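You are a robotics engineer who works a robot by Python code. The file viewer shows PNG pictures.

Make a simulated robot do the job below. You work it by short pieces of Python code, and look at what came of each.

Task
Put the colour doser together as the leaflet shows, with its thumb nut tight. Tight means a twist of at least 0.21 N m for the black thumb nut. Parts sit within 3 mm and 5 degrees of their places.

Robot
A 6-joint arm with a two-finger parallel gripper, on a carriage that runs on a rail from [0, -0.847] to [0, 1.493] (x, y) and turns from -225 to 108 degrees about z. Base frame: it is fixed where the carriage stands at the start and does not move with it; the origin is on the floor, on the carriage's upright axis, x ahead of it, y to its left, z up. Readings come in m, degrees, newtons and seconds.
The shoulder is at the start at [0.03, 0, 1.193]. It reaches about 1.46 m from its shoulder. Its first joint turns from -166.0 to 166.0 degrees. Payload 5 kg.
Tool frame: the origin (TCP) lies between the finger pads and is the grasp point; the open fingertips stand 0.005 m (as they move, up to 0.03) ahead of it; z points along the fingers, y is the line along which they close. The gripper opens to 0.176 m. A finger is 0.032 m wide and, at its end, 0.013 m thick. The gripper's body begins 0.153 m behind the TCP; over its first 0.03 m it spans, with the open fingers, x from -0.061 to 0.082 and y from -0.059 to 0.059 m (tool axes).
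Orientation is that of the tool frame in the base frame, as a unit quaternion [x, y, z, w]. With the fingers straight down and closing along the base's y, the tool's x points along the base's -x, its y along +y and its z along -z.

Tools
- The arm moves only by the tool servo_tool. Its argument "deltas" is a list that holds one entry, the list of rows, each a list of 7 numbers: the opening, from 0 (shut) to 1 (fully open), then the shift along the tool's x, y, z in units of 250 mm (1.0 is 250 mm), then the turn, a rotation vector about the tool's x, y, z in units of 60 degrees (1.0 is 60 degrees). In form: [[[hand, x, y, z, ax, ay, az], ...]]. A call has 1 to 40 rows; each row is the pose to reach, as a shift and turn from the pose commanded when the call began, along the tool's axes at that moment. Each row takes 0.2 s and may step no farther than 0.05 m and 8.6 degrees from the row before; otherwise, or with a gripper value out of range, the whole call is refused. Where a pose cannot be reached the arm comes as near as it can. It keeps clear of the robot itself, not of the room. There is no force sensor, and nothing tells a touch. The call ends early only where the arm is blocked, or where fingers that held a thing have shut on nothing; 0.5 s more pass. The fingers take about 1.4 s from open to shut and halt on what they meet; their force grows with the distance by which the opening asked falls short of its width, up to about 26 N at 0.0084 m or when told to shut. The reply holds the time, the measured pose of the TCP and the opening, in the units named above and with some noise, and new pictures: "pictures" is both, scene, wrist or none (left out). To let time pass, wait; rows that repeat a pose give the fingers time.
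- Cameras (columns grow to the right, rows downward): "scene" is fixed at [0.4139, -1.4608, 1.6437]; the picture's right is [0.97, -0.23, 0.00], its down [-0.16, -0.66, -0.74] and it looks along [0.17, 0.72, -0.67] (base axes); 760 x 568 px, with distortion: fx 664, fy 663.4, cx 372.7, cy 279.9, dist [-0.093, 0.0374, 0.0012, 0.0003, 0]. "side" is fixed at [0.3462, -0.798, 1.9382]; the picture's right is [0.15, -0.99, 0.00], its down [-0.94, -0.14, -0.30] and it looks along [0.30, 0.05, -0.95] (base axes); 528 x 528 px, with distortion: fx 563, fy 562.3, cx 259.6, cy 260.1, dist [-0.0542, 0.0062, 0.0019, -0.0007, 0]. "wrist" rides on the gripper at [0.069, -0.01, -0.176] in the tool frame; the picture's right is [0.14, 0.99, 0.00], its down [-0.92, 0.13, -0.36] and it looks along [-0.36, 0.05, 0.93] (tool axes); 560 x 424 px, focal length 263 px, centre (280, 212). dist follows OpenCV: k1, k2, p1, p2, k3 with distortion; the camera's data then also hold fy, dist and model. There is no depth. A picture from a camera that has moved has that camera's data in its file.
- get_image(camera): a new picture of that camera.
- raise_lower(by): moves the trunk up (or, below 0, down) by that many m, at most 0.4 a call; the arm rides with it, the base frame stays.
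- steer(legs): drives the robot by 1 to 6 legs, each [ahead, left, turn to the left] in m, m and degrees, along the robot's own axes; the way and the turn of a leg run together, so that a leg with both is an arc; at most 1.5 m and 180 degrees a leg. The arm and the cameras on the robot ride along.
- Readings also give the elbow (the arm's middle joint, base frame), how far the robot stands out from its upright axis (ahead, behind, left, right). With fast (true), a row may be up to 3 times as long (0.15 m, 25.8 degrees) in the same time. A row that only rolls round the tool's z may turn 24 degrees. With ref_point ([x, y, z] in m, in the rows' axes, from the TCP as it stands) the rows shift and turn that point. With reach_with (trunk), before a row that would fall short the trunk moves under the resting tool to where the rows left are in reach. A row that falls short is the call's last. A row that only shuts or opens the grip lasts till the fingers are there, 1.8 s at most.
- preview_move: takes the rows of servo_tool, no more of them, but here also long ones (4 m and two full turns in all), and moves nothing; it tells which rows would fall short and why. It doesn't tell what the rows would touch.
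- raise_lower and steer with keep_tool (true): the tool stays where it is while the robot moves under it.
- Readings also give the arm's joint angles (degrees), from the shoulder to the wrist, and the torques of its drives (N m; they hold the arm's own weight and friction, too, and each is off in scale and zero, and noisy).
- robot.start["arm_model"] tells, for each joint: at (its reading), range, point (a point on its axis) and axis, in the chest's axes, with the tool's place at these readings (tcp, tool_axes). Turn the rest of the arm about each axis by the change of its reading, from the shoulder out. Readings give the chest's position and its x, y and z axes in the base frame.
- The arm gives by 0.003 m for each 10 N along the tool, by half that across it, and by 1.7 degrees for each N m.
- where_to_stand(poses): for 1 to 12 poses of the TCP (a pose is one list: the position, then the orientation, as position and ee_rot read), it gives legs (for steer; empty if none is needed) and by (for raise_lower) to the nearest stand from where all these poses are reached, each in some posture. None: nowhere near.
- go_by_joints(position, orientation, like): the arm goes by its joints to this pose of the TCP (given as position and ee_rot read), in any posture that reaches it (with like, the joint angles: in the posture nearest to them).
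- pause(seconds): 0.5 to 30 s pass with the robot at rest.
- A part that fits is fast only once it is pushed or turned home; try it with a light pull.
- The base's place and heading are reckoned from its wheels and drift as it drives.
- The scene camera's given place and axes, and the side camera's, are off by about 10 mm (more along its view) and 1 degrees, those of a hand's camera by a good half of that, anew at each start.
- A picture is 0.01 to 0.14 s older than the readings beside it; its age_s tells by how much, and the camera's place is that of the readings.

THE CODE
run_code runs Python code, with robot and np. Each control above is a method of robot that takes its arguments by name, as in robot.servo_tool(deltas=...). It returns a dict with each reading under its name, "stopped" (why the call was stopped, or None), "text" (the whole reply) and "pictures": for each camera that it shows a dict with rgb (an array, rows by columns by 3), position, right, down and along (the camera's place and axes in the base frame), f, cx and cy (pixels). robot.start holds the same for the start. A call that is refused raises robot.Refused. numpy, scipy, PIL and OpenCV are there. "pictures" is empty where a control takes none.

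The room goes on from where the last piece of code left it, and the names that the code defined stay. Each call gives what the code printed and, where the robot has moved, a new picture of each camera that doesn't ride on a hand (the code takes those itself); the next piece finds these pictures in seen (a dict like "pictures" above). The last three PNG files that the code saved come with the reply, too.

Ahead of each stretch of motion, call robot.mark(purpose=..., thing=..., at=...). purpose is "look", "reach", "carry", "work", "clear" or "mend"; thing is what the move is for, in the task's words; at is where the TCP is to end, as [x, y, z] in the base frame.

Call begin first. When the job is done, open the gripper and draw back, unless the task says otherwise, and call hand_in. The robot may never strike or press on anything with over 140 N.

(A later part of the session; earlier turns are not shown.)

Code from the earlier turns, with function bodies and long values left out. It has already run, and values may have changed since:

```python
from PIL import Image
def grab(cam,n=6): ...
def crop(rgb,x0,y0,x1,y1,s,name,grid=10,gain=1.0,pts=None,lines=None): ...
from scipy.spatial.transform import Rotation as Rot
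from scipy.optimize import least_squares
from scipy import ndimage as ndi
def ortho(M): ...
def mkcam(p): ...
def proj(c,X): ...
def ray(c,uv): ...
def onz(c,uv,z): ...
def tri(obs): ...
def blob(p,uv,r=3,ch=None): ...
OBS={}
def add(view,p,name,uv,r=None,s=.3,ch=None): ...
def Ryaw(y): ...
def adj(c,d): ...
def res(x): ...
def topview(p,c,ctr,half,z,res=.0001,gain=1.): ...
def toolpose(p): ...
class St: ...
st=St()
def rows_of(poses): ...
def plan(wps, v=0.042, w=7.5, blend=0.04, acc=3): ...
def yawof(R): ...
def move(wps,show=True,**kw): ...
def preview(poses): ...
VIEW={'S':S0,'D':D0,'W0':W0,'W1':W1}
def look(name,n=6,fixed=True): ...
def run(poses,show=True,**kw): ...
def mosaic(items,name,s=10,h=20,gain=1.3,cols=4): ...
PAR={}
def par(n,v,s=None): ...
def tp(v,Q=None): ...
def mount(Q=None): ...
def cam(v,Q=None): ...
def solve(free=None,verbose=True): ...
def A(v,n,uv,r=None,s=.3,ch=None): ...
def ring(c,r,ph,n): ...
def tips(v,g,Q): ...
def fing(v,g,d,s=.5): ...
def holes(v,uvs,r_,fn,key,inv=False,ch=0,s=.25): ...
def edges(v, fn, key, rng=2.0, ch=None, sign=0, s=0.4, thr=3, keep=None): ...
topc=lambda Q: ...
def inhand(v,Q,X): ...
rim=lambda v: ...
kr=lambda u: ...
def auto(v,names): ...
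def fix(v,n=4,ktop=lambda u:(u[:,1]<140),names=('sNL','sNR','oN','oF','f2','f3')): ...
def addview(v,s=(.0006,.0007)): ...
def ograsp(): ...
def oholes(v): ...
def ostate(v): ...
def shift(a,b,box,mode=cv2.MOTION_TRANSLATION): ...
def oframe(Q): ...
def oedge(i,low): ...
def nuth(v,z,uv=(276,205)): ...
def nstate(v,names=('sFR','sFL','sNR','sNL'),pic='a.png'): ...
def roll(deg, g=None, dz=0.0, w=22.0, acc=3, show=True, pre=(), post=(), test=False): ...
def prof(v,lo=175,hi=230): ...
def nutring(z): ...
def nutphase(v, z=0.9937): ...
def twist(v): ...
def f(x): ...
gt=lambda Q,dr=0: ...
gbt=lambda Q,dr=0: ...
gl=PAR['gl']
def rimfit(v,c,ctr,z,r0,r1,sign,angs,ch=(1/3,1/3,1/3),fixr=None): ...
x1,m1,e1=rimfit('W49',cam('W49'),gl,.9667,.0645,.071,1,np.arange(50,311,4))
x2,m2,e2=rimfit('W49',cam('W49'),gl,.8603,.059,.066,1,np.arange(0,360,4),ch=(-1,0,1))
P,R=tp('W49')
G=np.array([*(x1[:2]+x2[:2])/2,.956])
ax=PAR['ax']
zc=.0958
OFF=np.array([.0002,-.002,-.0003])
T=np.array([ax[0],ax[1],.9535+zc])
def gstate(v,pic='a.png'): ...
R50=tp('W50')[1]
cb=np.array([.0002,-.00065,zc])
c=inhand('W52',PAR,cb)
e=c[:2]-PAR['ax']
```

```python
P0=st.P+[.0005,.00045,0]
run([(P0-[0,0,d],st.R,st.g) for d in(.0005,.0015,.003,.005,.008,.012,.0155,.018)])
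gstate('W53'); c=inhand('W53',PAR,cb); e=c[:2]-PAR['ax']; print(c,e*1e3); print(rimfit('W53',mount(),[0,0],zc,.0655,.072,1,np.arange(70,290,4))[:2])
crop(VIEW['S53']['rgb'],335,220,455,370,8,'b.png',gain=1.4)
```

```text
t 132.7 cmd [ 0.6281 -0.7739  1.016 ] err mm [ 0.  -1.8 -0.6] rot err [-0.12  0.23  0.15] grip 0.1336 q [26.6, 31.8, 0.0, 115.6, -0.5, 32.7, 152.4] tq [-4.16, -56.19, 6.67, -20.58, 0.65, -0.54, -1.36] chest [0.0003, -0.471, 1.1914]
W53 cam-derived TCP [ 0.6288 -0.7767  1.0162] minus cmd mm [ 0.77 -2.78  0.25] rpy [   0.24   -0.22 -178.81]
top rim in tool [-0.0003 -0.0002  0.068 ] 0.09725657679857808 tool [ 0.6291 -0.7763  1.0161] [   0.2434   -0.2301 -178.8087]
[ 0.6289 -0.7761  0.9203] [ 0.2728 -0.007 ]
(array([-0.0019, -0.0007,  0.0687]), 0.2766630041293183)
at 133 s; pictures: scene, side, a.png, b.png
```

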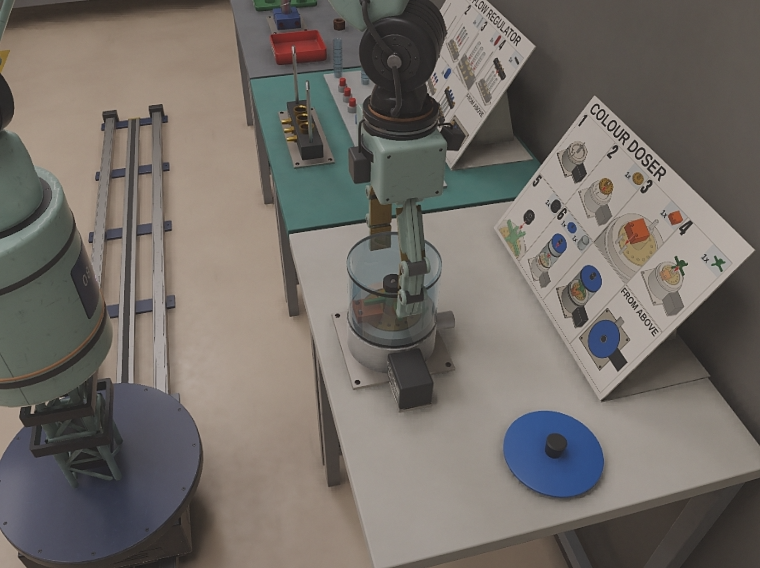

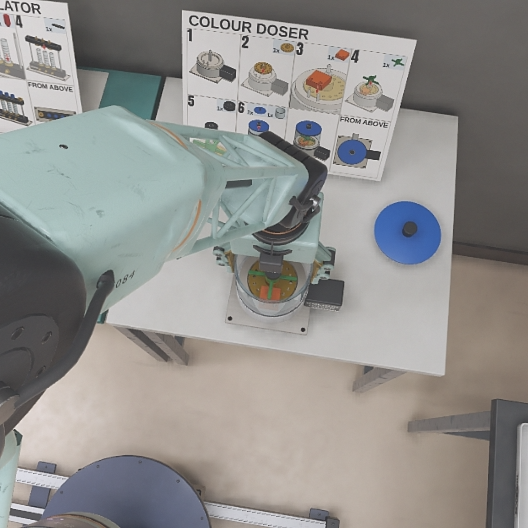

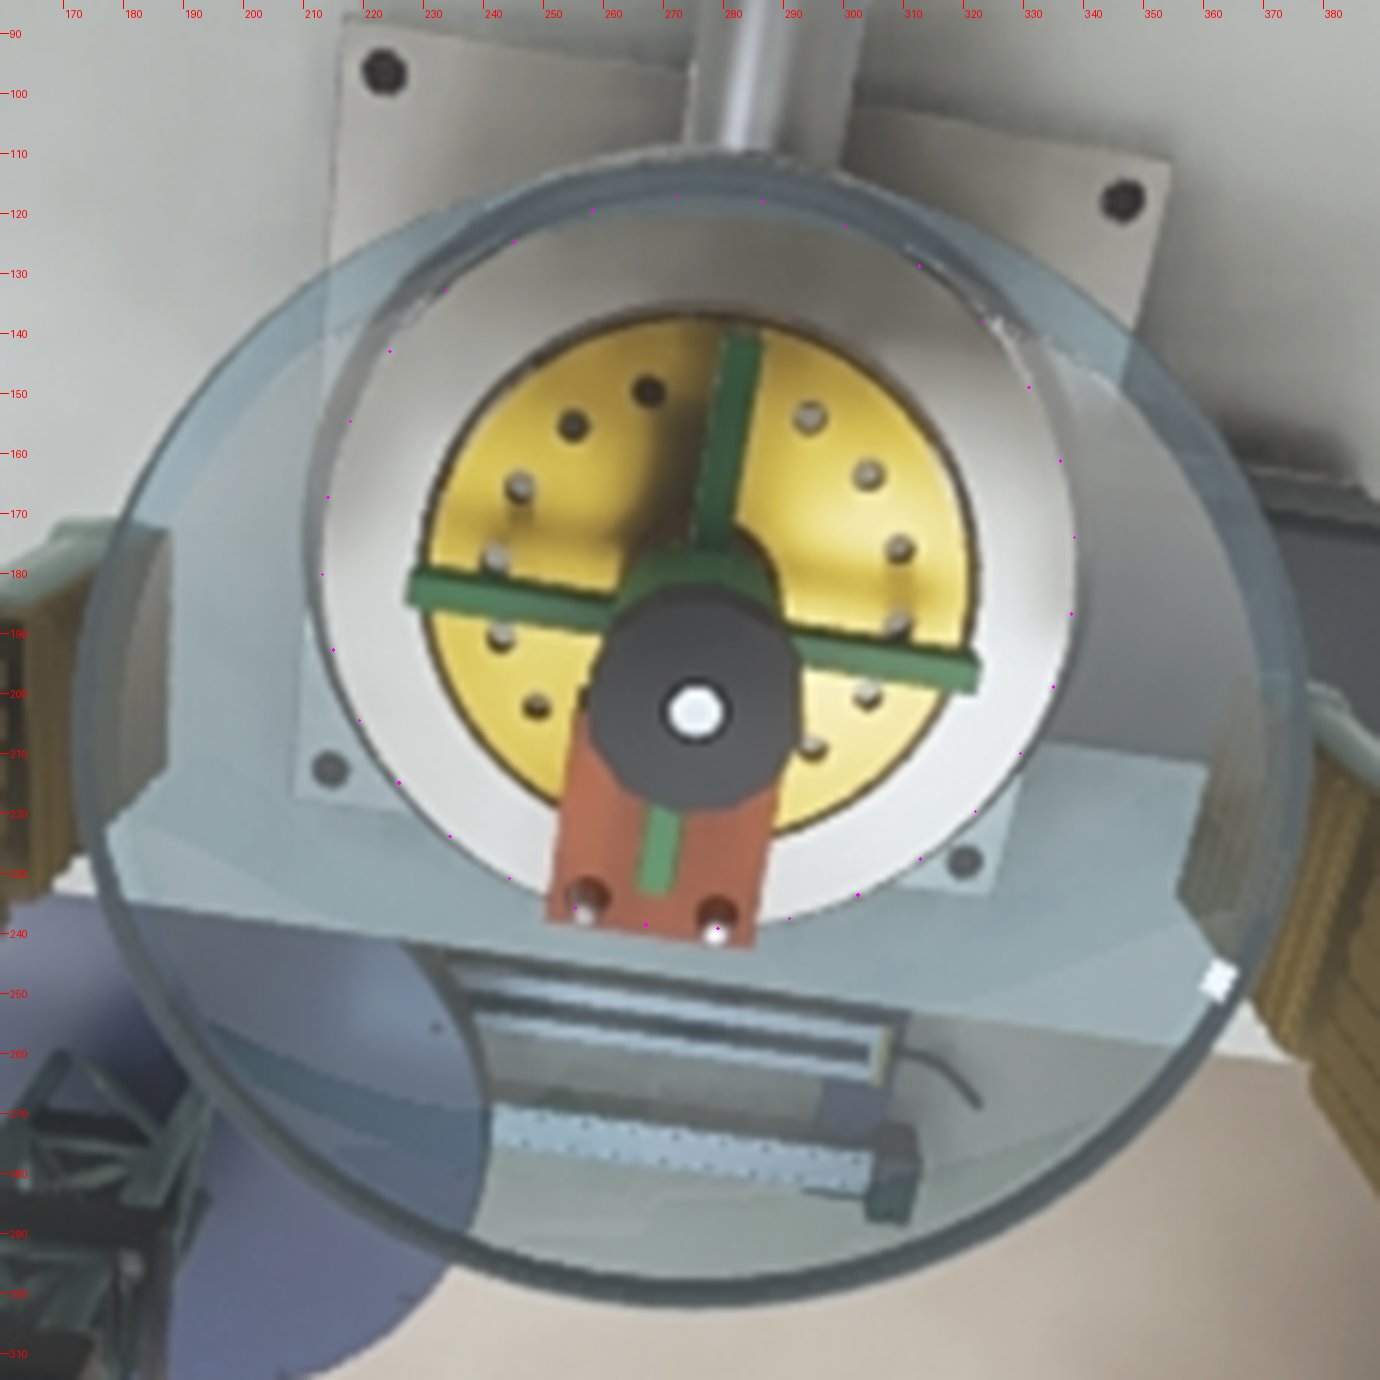

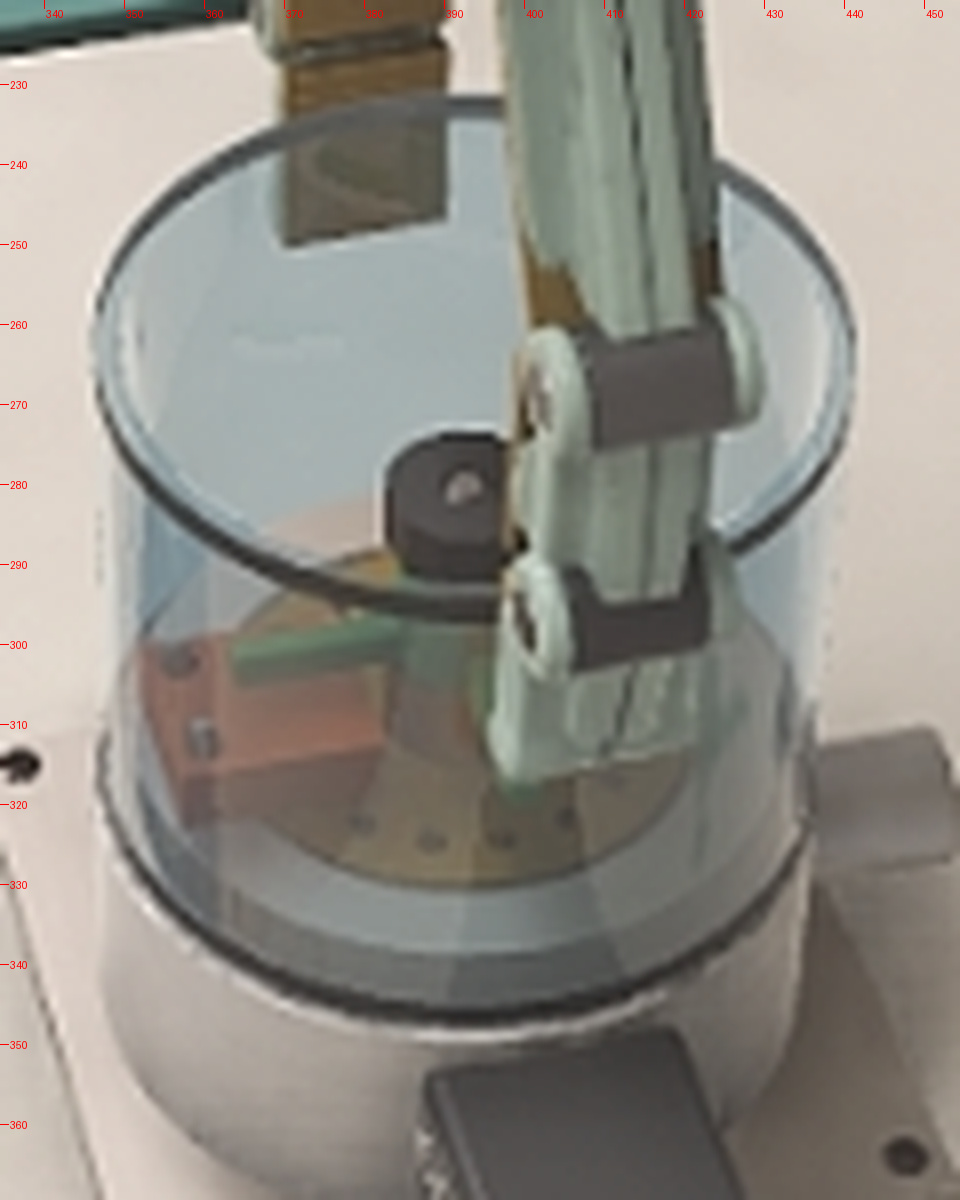

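```python
robot.mark(purpose='work',thing='clear hopper cylinder',at=[ax[0],ax[1],1.0155])
move([(st.P-[0,0,.004],None,None)],v=.004)
gstate('W54'); c=inhand('W54',PAR,cb); print(c,shift('S53','S54',(345,275,395,300)))
k=PAR['knob']; print(k)
for z in(.866,.868,.870,.872):
    print(z,[ (v,rimfit(v,cam(v),k,z,.062,.078,1,a,ch=(1,0,-1))[0]) for v,a in(('W10',np.arange(0,170,4)),('W15',np.arange(130,290,4)),('S',np.arange(-30,120,4)),('D',np.arange(0,360,6)))])
Image.fromarray(np.vstack([np.hstack([topview(VIEW[v],cam(v),k,.03,z,.00015,1.6) for v in('W10','W15','S','D')]) for z in(k[2],.870)])).save('a.png')
crop(VIEW['S']['rgb'],495,400,615,505,10,'b.png',gain=1.4)
crop(VIEW['W15']['rgb'],440,250,560,424,7,'c.png',gain=1.2)
```

```text
t 133.5 cmd [ 0.6281 -0.7739  1.012 ] err mm [-0.6 -2.   4.1] rot err [-0.35  0.46  0.38] grip 0.1336 q [26.5, 32.0, 0.0, 115.5, -0.8, 32.7, 152.7] tq [-8.26, -50.18, 3.72, -16.42, -1.52, -1.26, -0.36] chest [0.0, -0.4709, 1.1915]
W54 cam-derived TCP [ 0.6298 -0.7762  1.0154] minus cmd mm [ 1.71 -2.3   3.38] rpy [   0.38   -0.31 -178.81]
top rim in tool [-0.0006 -0.0002  0.0682] 0.10243830131852899 tool [ 0.629  -0.7763  1.0154] [   0.376    -0.3269 -178.8051]
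[ 0.6286 -0.7763  0.9195] (array([-0.1 ,  0.18]), 0.996)
[ 0.788  -1.0295  0.8925]
0.866 [('W10', array([ 0.7908, -1.0325,  0.07  ])), ('W15', array([ 0.7898, -1.0319,  0.0694])), ('S', array([ 0.7897, -1.0278,  0.0681])), ('D', array([ 0.7887, -1.0305,  0.068 ]))]
0.868 [('W10', array([ 0.7888, -1.0314,  0.0693])), ('W15', array([ 0.7891, -1.0305,  0.0688])), ('S', array([ 0.7889, -1.0287,  0.0678])), ('D', array([ 0.7879, -1.03  ,  0.0679]))]
0.87 [('W10', array([ 0.7869, -1.0304,  0.0687])), ('W15', array([ 0.7884, -1.0291,  0.0682])), ('S', array([ 0.7879, -1.0299,  0.0677])), ('D', array([ 0.7871, -1.0296,  0.0678]))]
0.872 [('W10', array([ 0.7849, -1.0294,  0.0681])), ('W15', array([ 0.7876, -1.0277,  0.0676])), ('S', array([ 0.787 , -1.031 ,  0.0675])), ('D', array([ 0.7862, -1.0292,  0.0677]))]
at 134 s; pictures: scene, side, a.png, b.png, c.png
```

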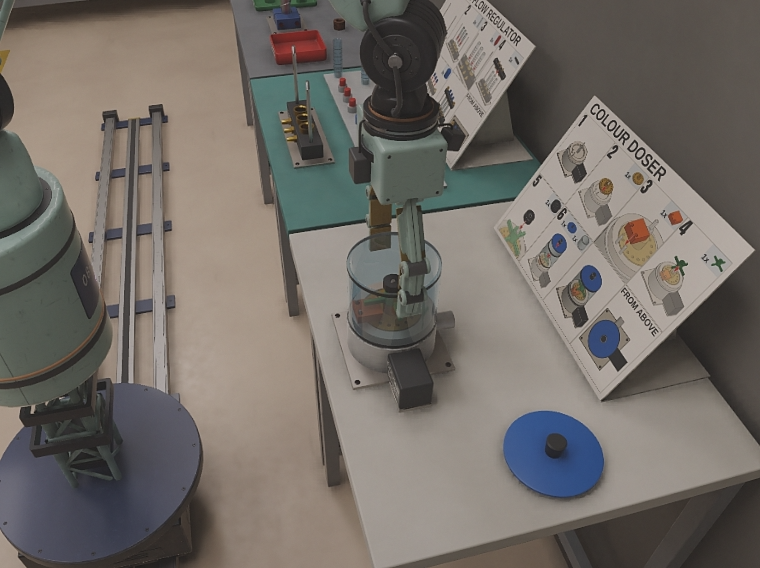

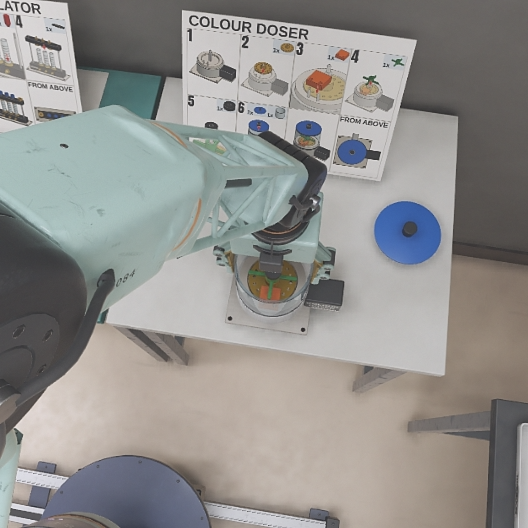

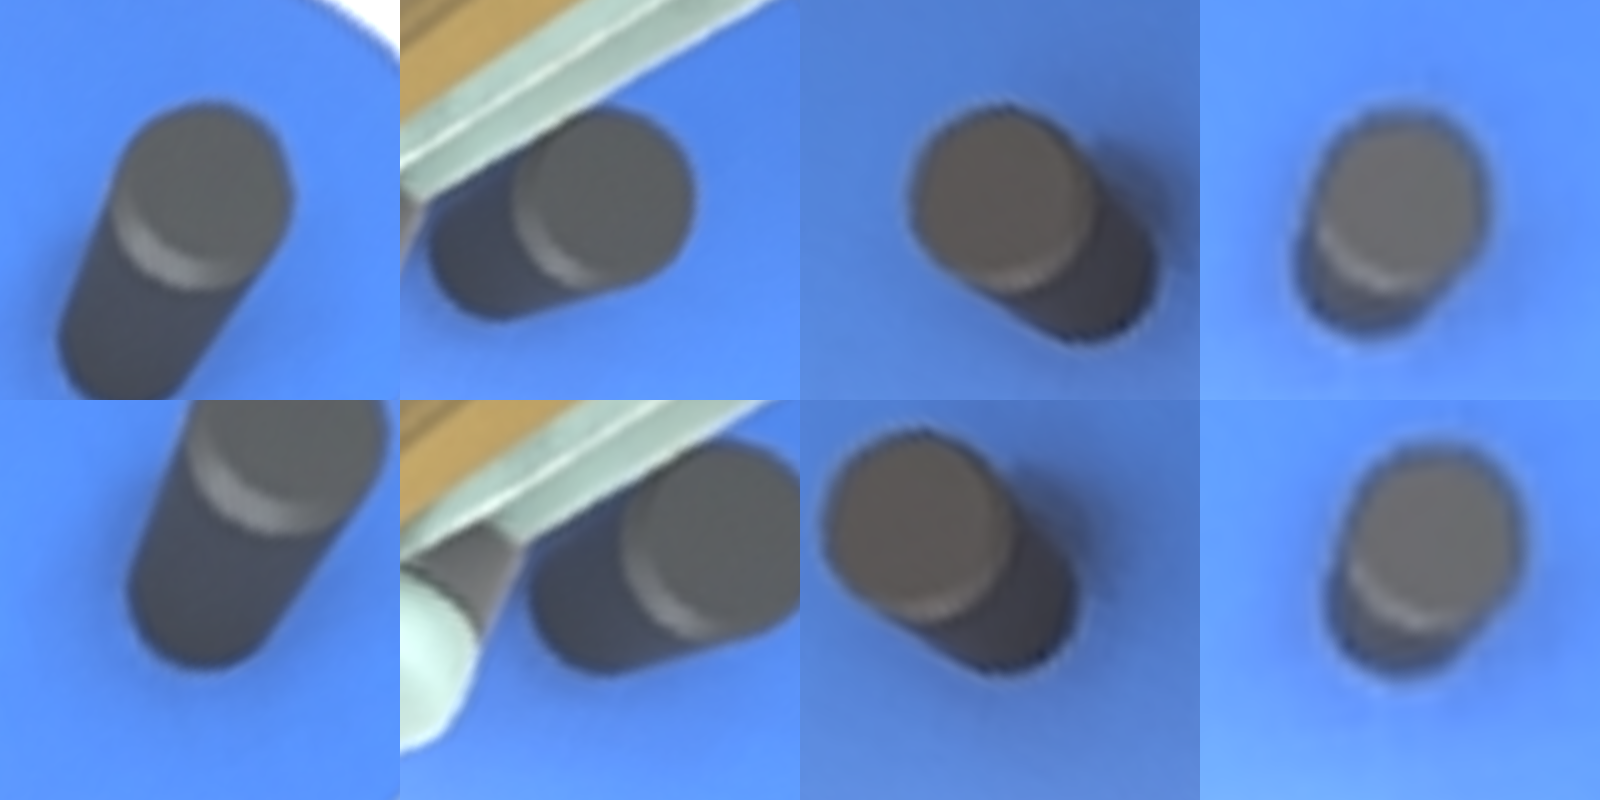

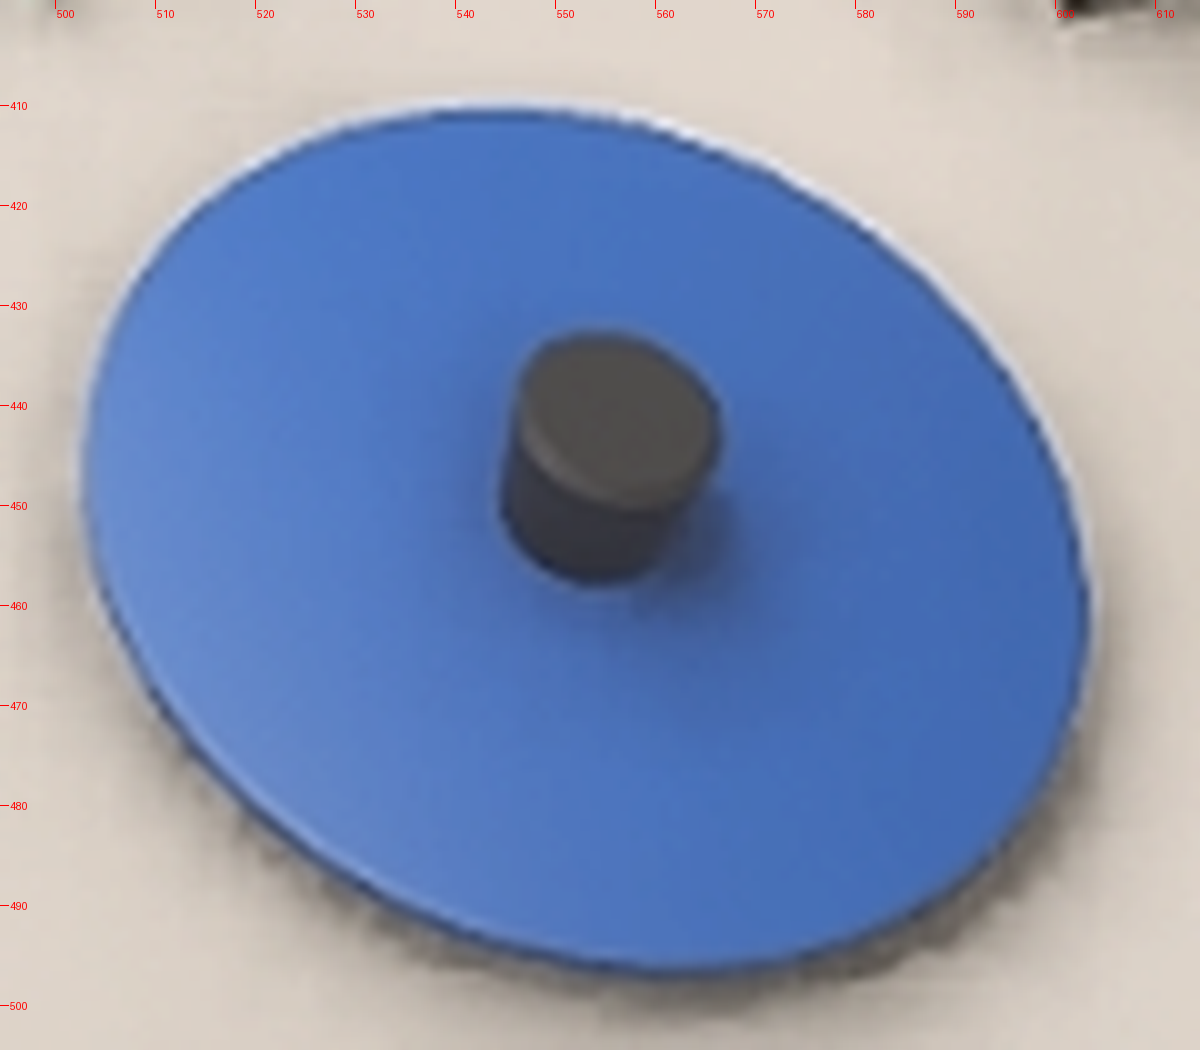

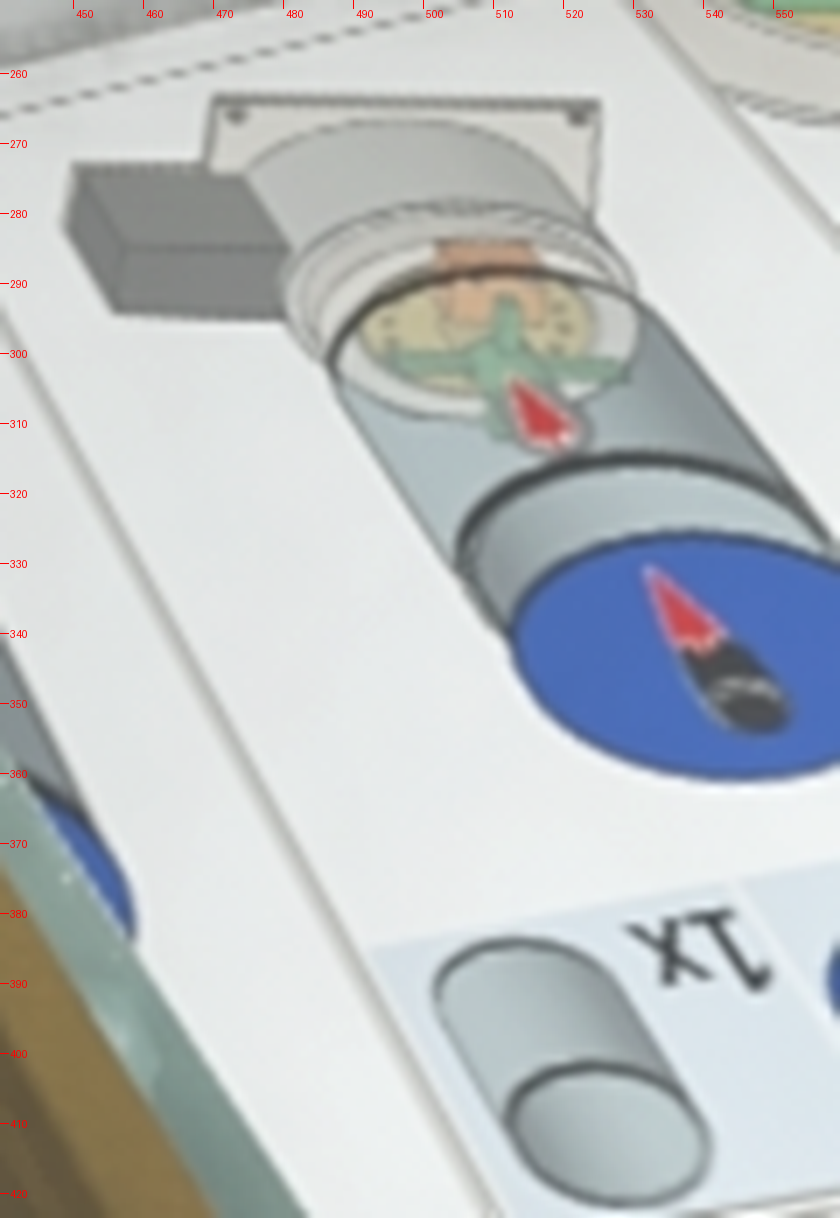

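```python
robot.mark(purpose='clear',thing='clear hopper cylinder',at=[ax[0],ax[1],1.09])
P0=st.P+[0,0,.0035]
run([(P0,st.R,st.g),(P0,st.R,.158)])
G=np.array([k[0],k[1],.9037]); OFF=np.array([.0005,-.002,0])
robot.mark(purpose='reach',thing='blue lid',at=G.tolist())
move([([P0[0],P0[1],1.105],None,None),([G[0]-.005,G[1]+.008,1.075],None,.052),(G+[0,0,.035]-OFF,None,.048)],blend=.045)
look('W55',6); addview('W55')
xl=rimfit('W55',cam('W55'),k,.8702,.062,.074,1,np.r_[np.arange(-75,76,3),np.arange(165,196,3)],ch=(1,0,-1)); print(xl[:2],tp('W55')[0])
crop(VIEW['W55']['rgb'],170,90,380,280,6,'a.png',pts=np.r_[xl[2],[proj(cam('W55'),[*xl[0][:2],k[2]])]])
xs=rimfit('S55',cam('S'),ax,1.0262,.064,.073,1,np.arange(0,360,5)); print(xs[:2])
crop(VIEW['S55']['rgb'],335,220,455,370,8,'b.png',gain=1.4,pts=xs[2])
```

```text
t 134.4 cmd [ 0.6281 -0.7739  1.0155] err mm [-0.8 -2.   0.3] rot err [0.11 0.12 0.15] grip 0.1582 q [26.8, 31.9, 0.0, 115.6, 0.1, 32.6, 151.8] tq [-4.61, -55.79, 4.88, -20.77, -0.15, -0.39, -0.89] chest [0.0002, -0.4709, 1.1914]
t 137.8 cmd [ 0.7875 -1.0275  0.9387] err mm [-0.4 -2.7  0.1] rot err [-0.    0.11  0.03] grip 0.0467 q [36.2, 53.9, 0.0, 76.0, -0.1, 50.1, 142.7] tq [-2.66, -75.31, 4.45, -25.1, -0.45, -0.75, -1.16] chest [0.0003, -0.4709, 1.1915]
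W55 cam-derived TCP [ 0.7877 -1.0316  0.9387] minus cmd mm [ 0.17 -4.13  0.01] rpy [   0.04   -0.08 -179.09]
(array([ 0.7886, -1.0317,  0.0675]), 0.05603810879697274) [ 0.7877 -1.0316  0.9387]
(array([ 0.6293, -0.7764,  0.0699]), 0.9897211643525514)
at 138 s; pictures: scene, side, a.png, b.png
```

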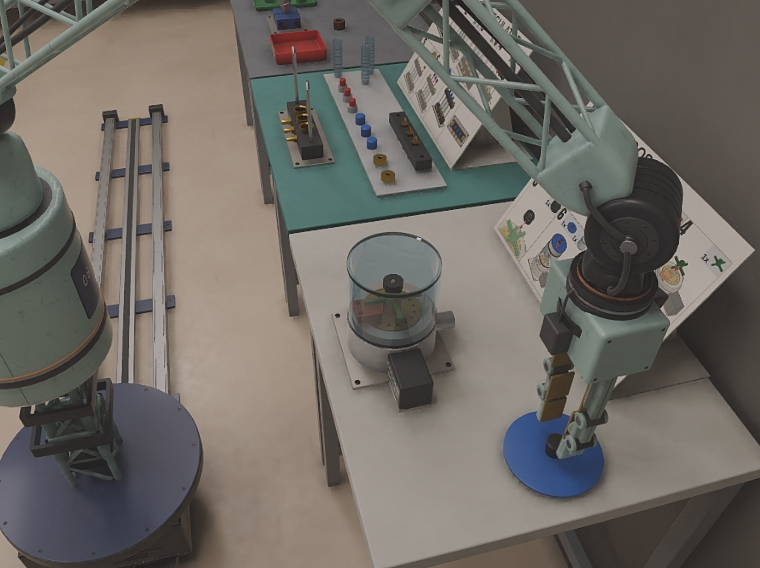

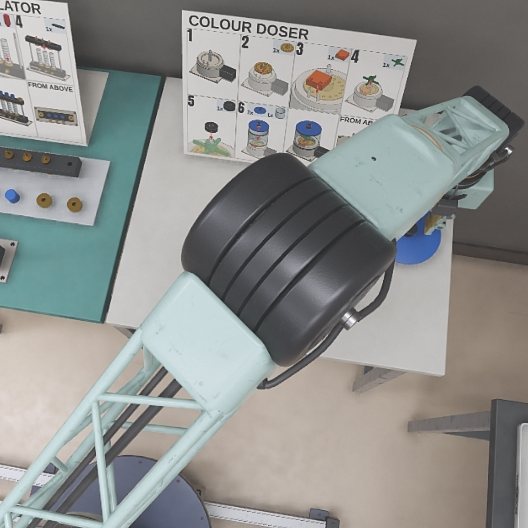

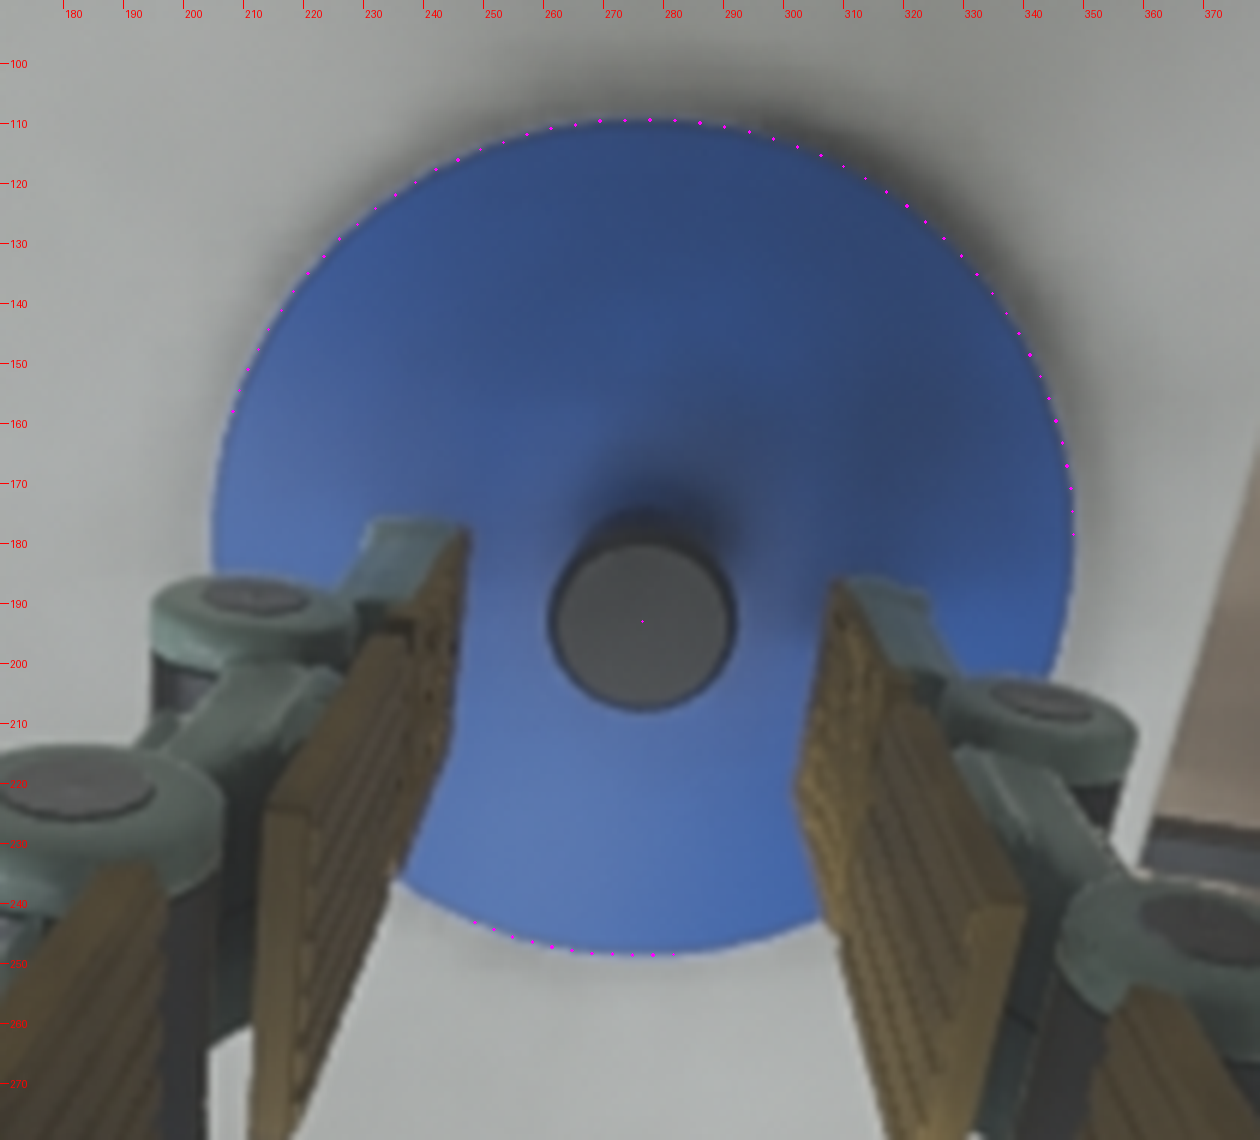

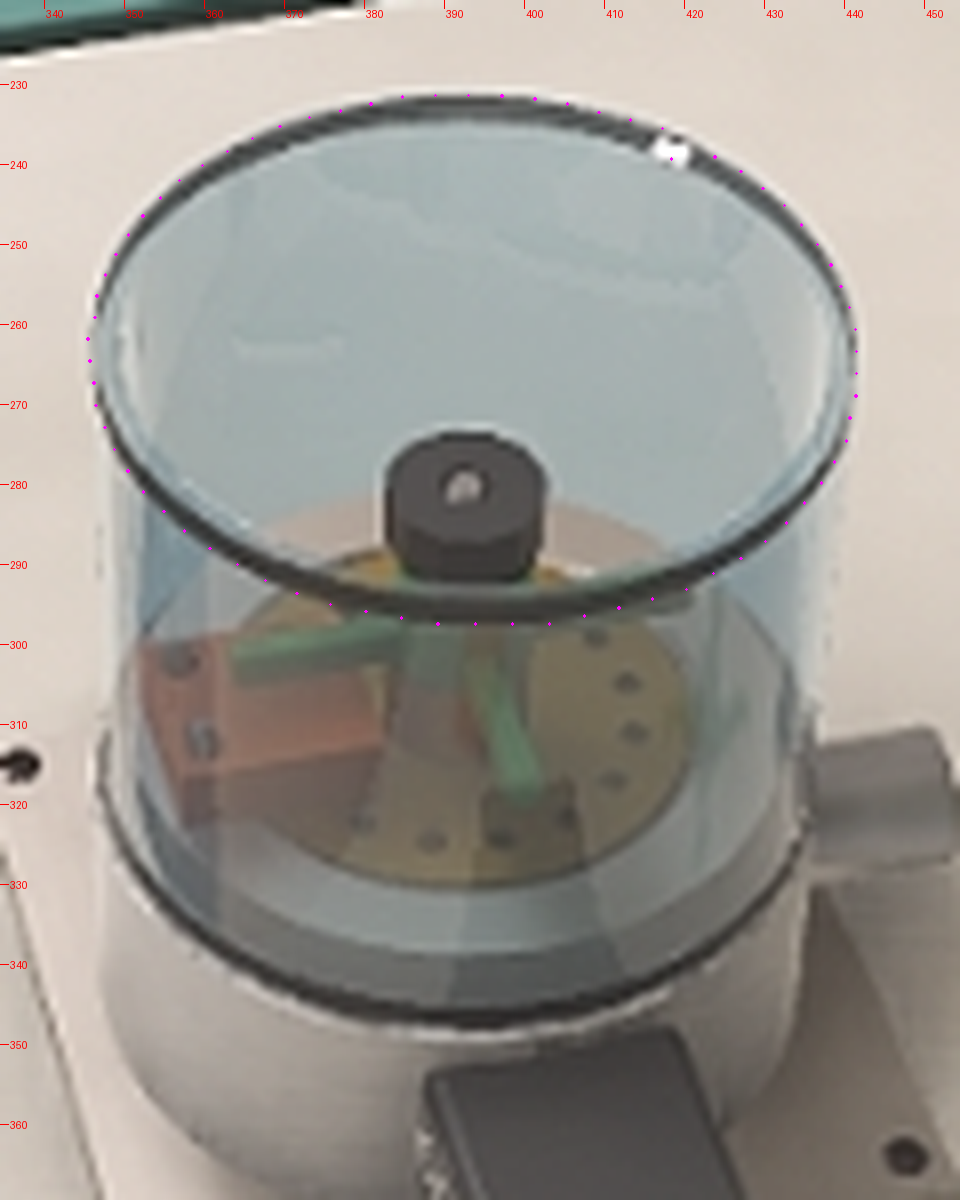

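```python
P,R=tp('W55'); G=np.array([*xl[0][:2],.9037])
move([(st.P+(G-P)-[.0003,0,0],None,.042)],v=.018)
run([(st.P,st.R,0.)])
look('W56',4,False); addview('W56'); zl=tp('W56')[0][2]-.8702
def lidfit(v): return rimfit(v,mount(),[0,0],zl,.063,.072,1,np.r_[np.arange(-72,73,3),np.arange(170,191,3)],ch=(1,0,-1))
print(zl,lidfit('W56')[:2]); assert .018<st.last['grip_width']<.031
T=np.array([ax[0],ax[1],1.0265+.0035+zl+.010]); OFF=np.array([.0007,-.0021,-.0005])
robot.mark(purpose='carry',thing='blue lid',at=[ax[0],ax[1],1.0265+.004+zl])
move([([st.P[0]-.003,st.P[1]+.005,1.11],None,None),([ax[0]-OFF[0],ax[1]-OFF[1],1.118],None,None),(T-OFF,None,None)],v=.038,blend=.06,acc=4)
def lstate(v):
    look(v,6); addview(v); auto(v,['sFR','sFL']); solve(['e'+v],False); x=lidfit(v); c=inhand(v,PAR,np.array([*x[0][:2],zl])); print('lid in tool',x[:2],'lid top centre',c,'off mm',(c[:2]-PAR['ax'])*1e3)
    xs=rimfit('S'+v[1:],cam('S'),ax,c[2],.063,.073,1,np.r_[np.arange(-35,55,3),np.arange(100,185,3)],ch=(1,0,-1)); print('scene says off',(xs[0][:2]-PAR['ax'])*1e3,xs[0][2],xs[1])
    crop(VIEW[v]['rgb'],170,80,380,290,5,'a.png',pts=np.r_[x[2],[proj(cam(v),PAR[n]) for n in('sFR','sFL')]]); crop(VIEW['S'+v[1:]]['rgb'],335,210,455,360,8,'b.png',gain=1.4); return c
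c=lstate('W57')
```

```text
t 139.1 cmd [ 0.7881 -1.0276  0.9037] err mm [-0.  -1.8 -0.4] rot err [-0.    0.11  0.03] grip 0.043 q [36.1, 55.9, 0.0, 76.3, -0.1, 47.9, 142.8] tq [-4.36, -79.32, 5.46, -22.42, -0.16, -0.83, -0.96] chest [0.0002, -0.4709, 1.1914]
t 139.6 cmd [ 0.7881 -1.0276  0.9037] err mm [-0.2 -1.8 -0.4] rot err [-0.12  0.11 -0.08] grip 0.027 q [36.1, 55.9, 0.0, 76.4, -0.1, 47.7, 142.8] tq [-5.24, -77.58, 4.24, -23.65, -0.07, -0.83, -1.12] chest [0.0002, -0.4709, 1.1915]
W56 cam-derived TCP [ 0.7886 -1.0298  0.9042] minus cmd mm [ 0.44 -2.17  0.49] rpy [   0.1    -0.12 -179.04]
0.03397651226727472 (array([-0.0001, -0.0004,  0.0676]), 0.06575834936543845)
t 143.6 cmd [ 0.6279 -0.774   1.0745] err mm [ 0.1 -2.   0.1] rot err [-0.    0.11  0.03] grip 0.027 q [26.8, 27.7, 0.0, 113.6, -0.1, 38.7, 152.1] tq [-5.29, -53.49, 5.2, -21.97, -0.67, -0.75, -1.21] chest [0.0003, -0.4709, 1.1915]
W57 cam-derived TCP [ 0.6282 -0.7782  1.0758] minus cmd mm [ 0.35 -4.2   1.33] rpy [   0.08   -0.07 -179.03]
lid in tool (array([-0.0001, -0.0003,  0.0675]), 0.07029344521888164) lid top centre [ 0.6279 -0.7766  1.0418] off mm [-0.645  -0.4744]
scene says off [-1.2779 -0.9634] 0.06759682568909497 0.10804185587198756
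at 144 s; pictures: scene, side, a.png, b.png
```

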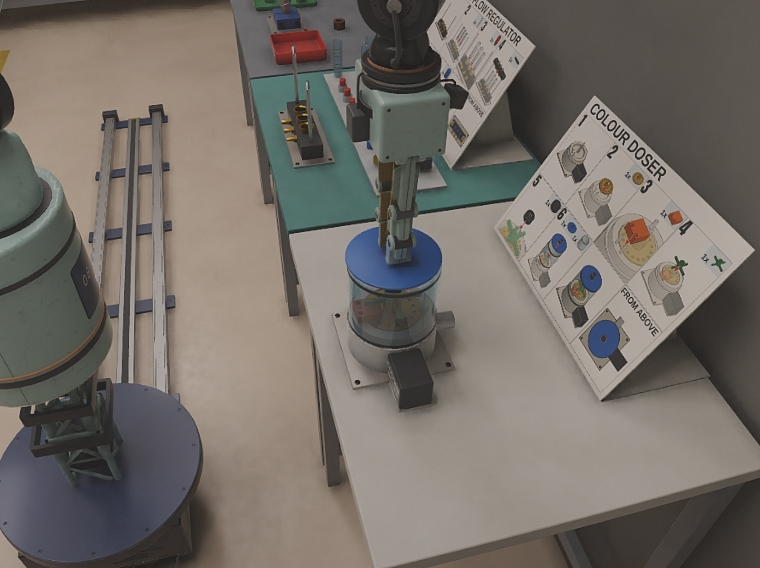

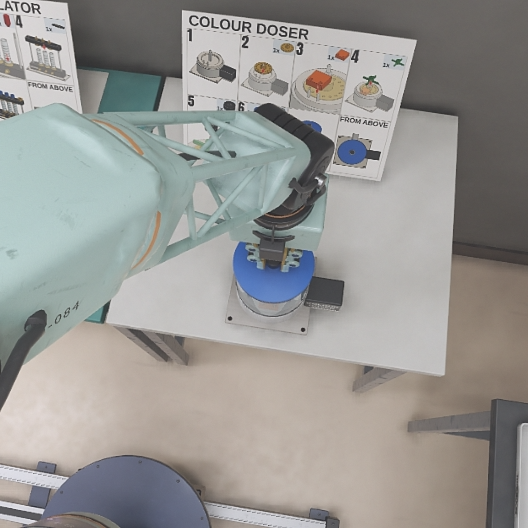

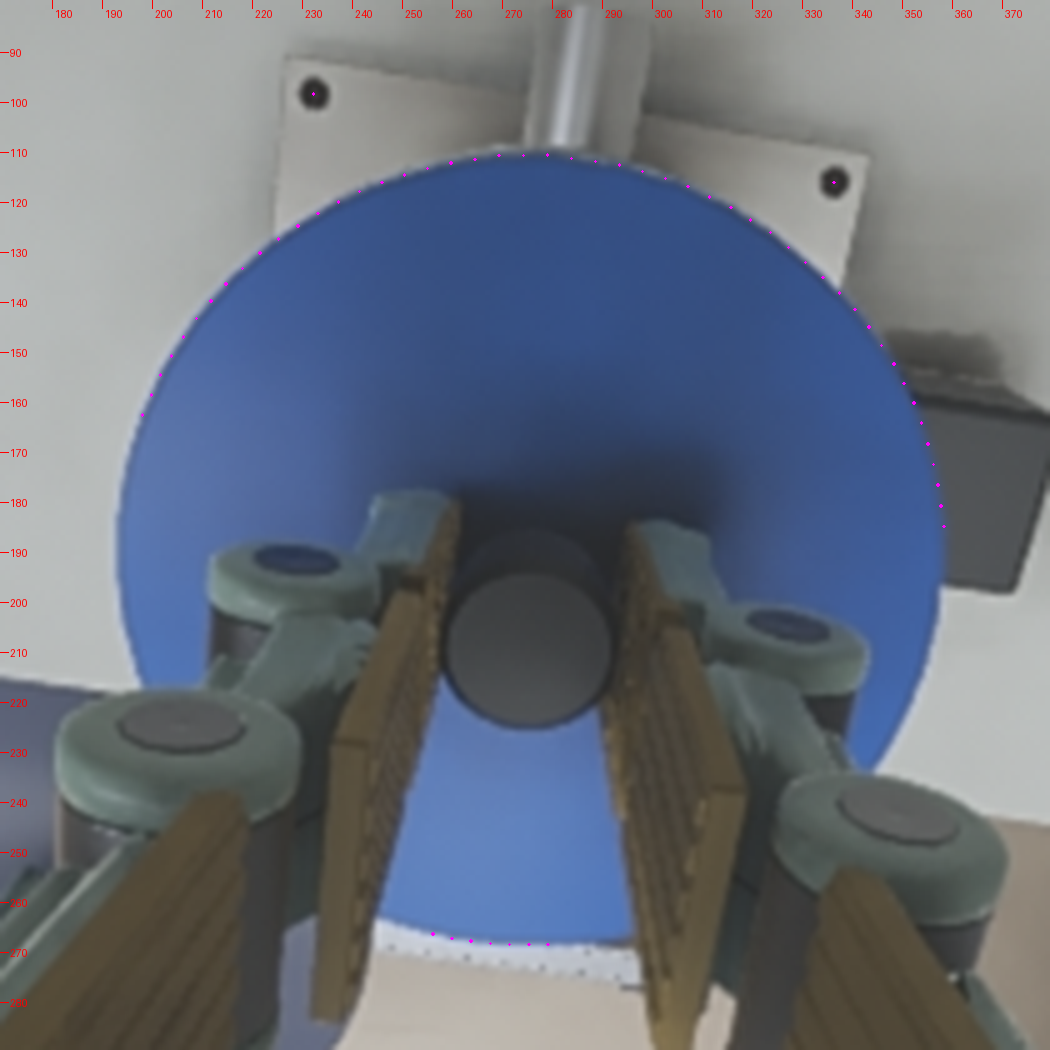

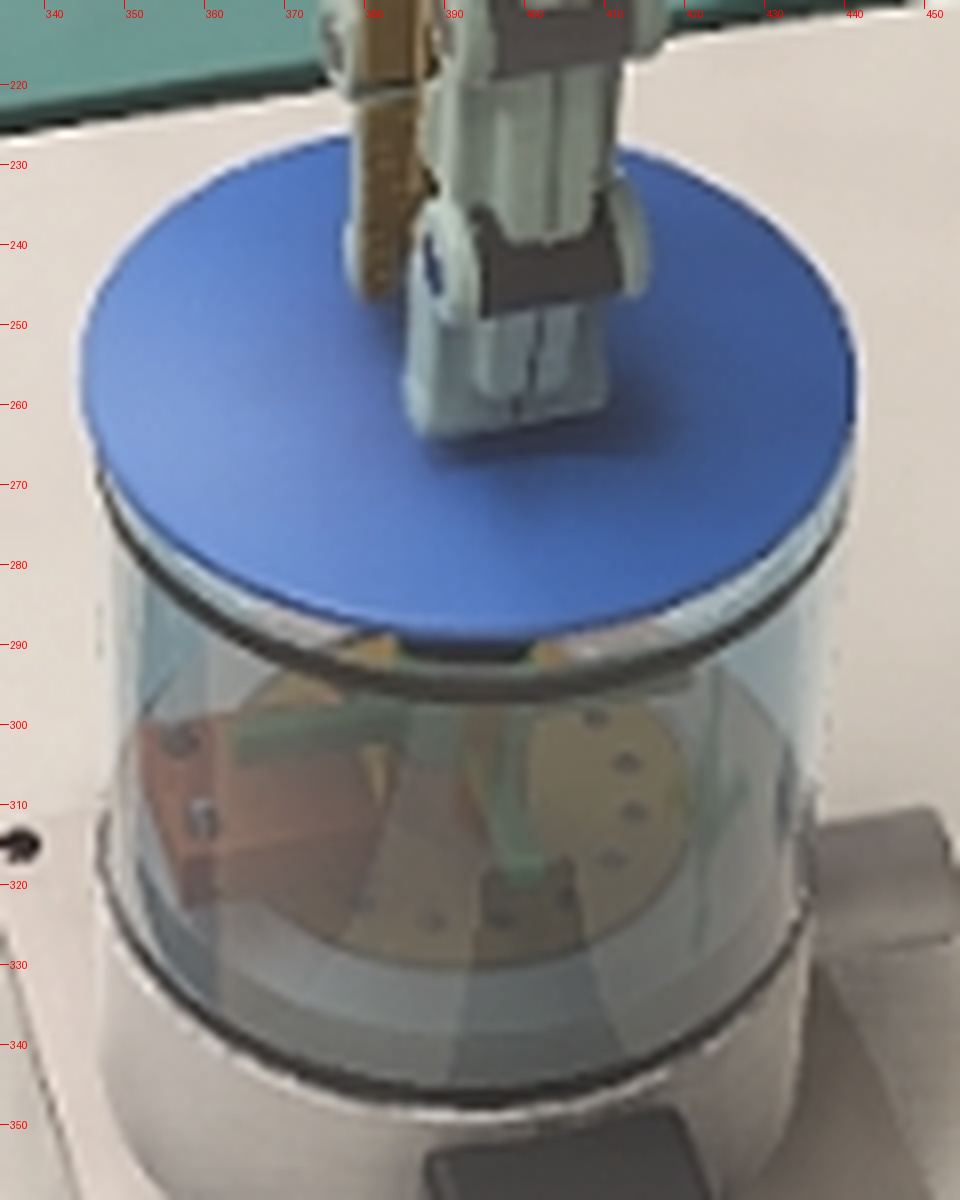

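```python
P0=st.P+[.00095,.0005,0]
run([(P0-[0,0,d],st.R,st.g) for d in(.001,.0025,.0045,.007,.0095,.012,.0145)])
c=lstate('W58')
```

```text
t 145.2 cmd [ 0.6288 -0.7735  1.06  ] err mm [ 0.5 -1.   6.9] rot err [-0.    0.11  0.03] grip 0.027 q [26.6, 28.4, 0.0, 113.7, -0.1, 37.9, 152.2] tq [-3.88, -42.65, 3.92, -16.41, -0.41, -1.37, -1.23] chest [-0.0003, -0.4706, 1.1916]
W58 cam-derived TCP [ 0.6295 -0.7757  1.0676] minus cmd mm [ 0.7  -2.16  7.6 ] rpy [   0.08   -0.04 -179.  ]
lid in tool (array([-0.0002, -0.0003,  0.0675]), 0.10463619945162705) lid top centre [ 0.6291 -0.7753  1.0335] off mm [0.4574 0.7467]
scene says off [-0.0255 -0.1394] 0.06754927560110827 0.10385348410636708
at 145 s; pictures: scene, side, a.png, b.png
```

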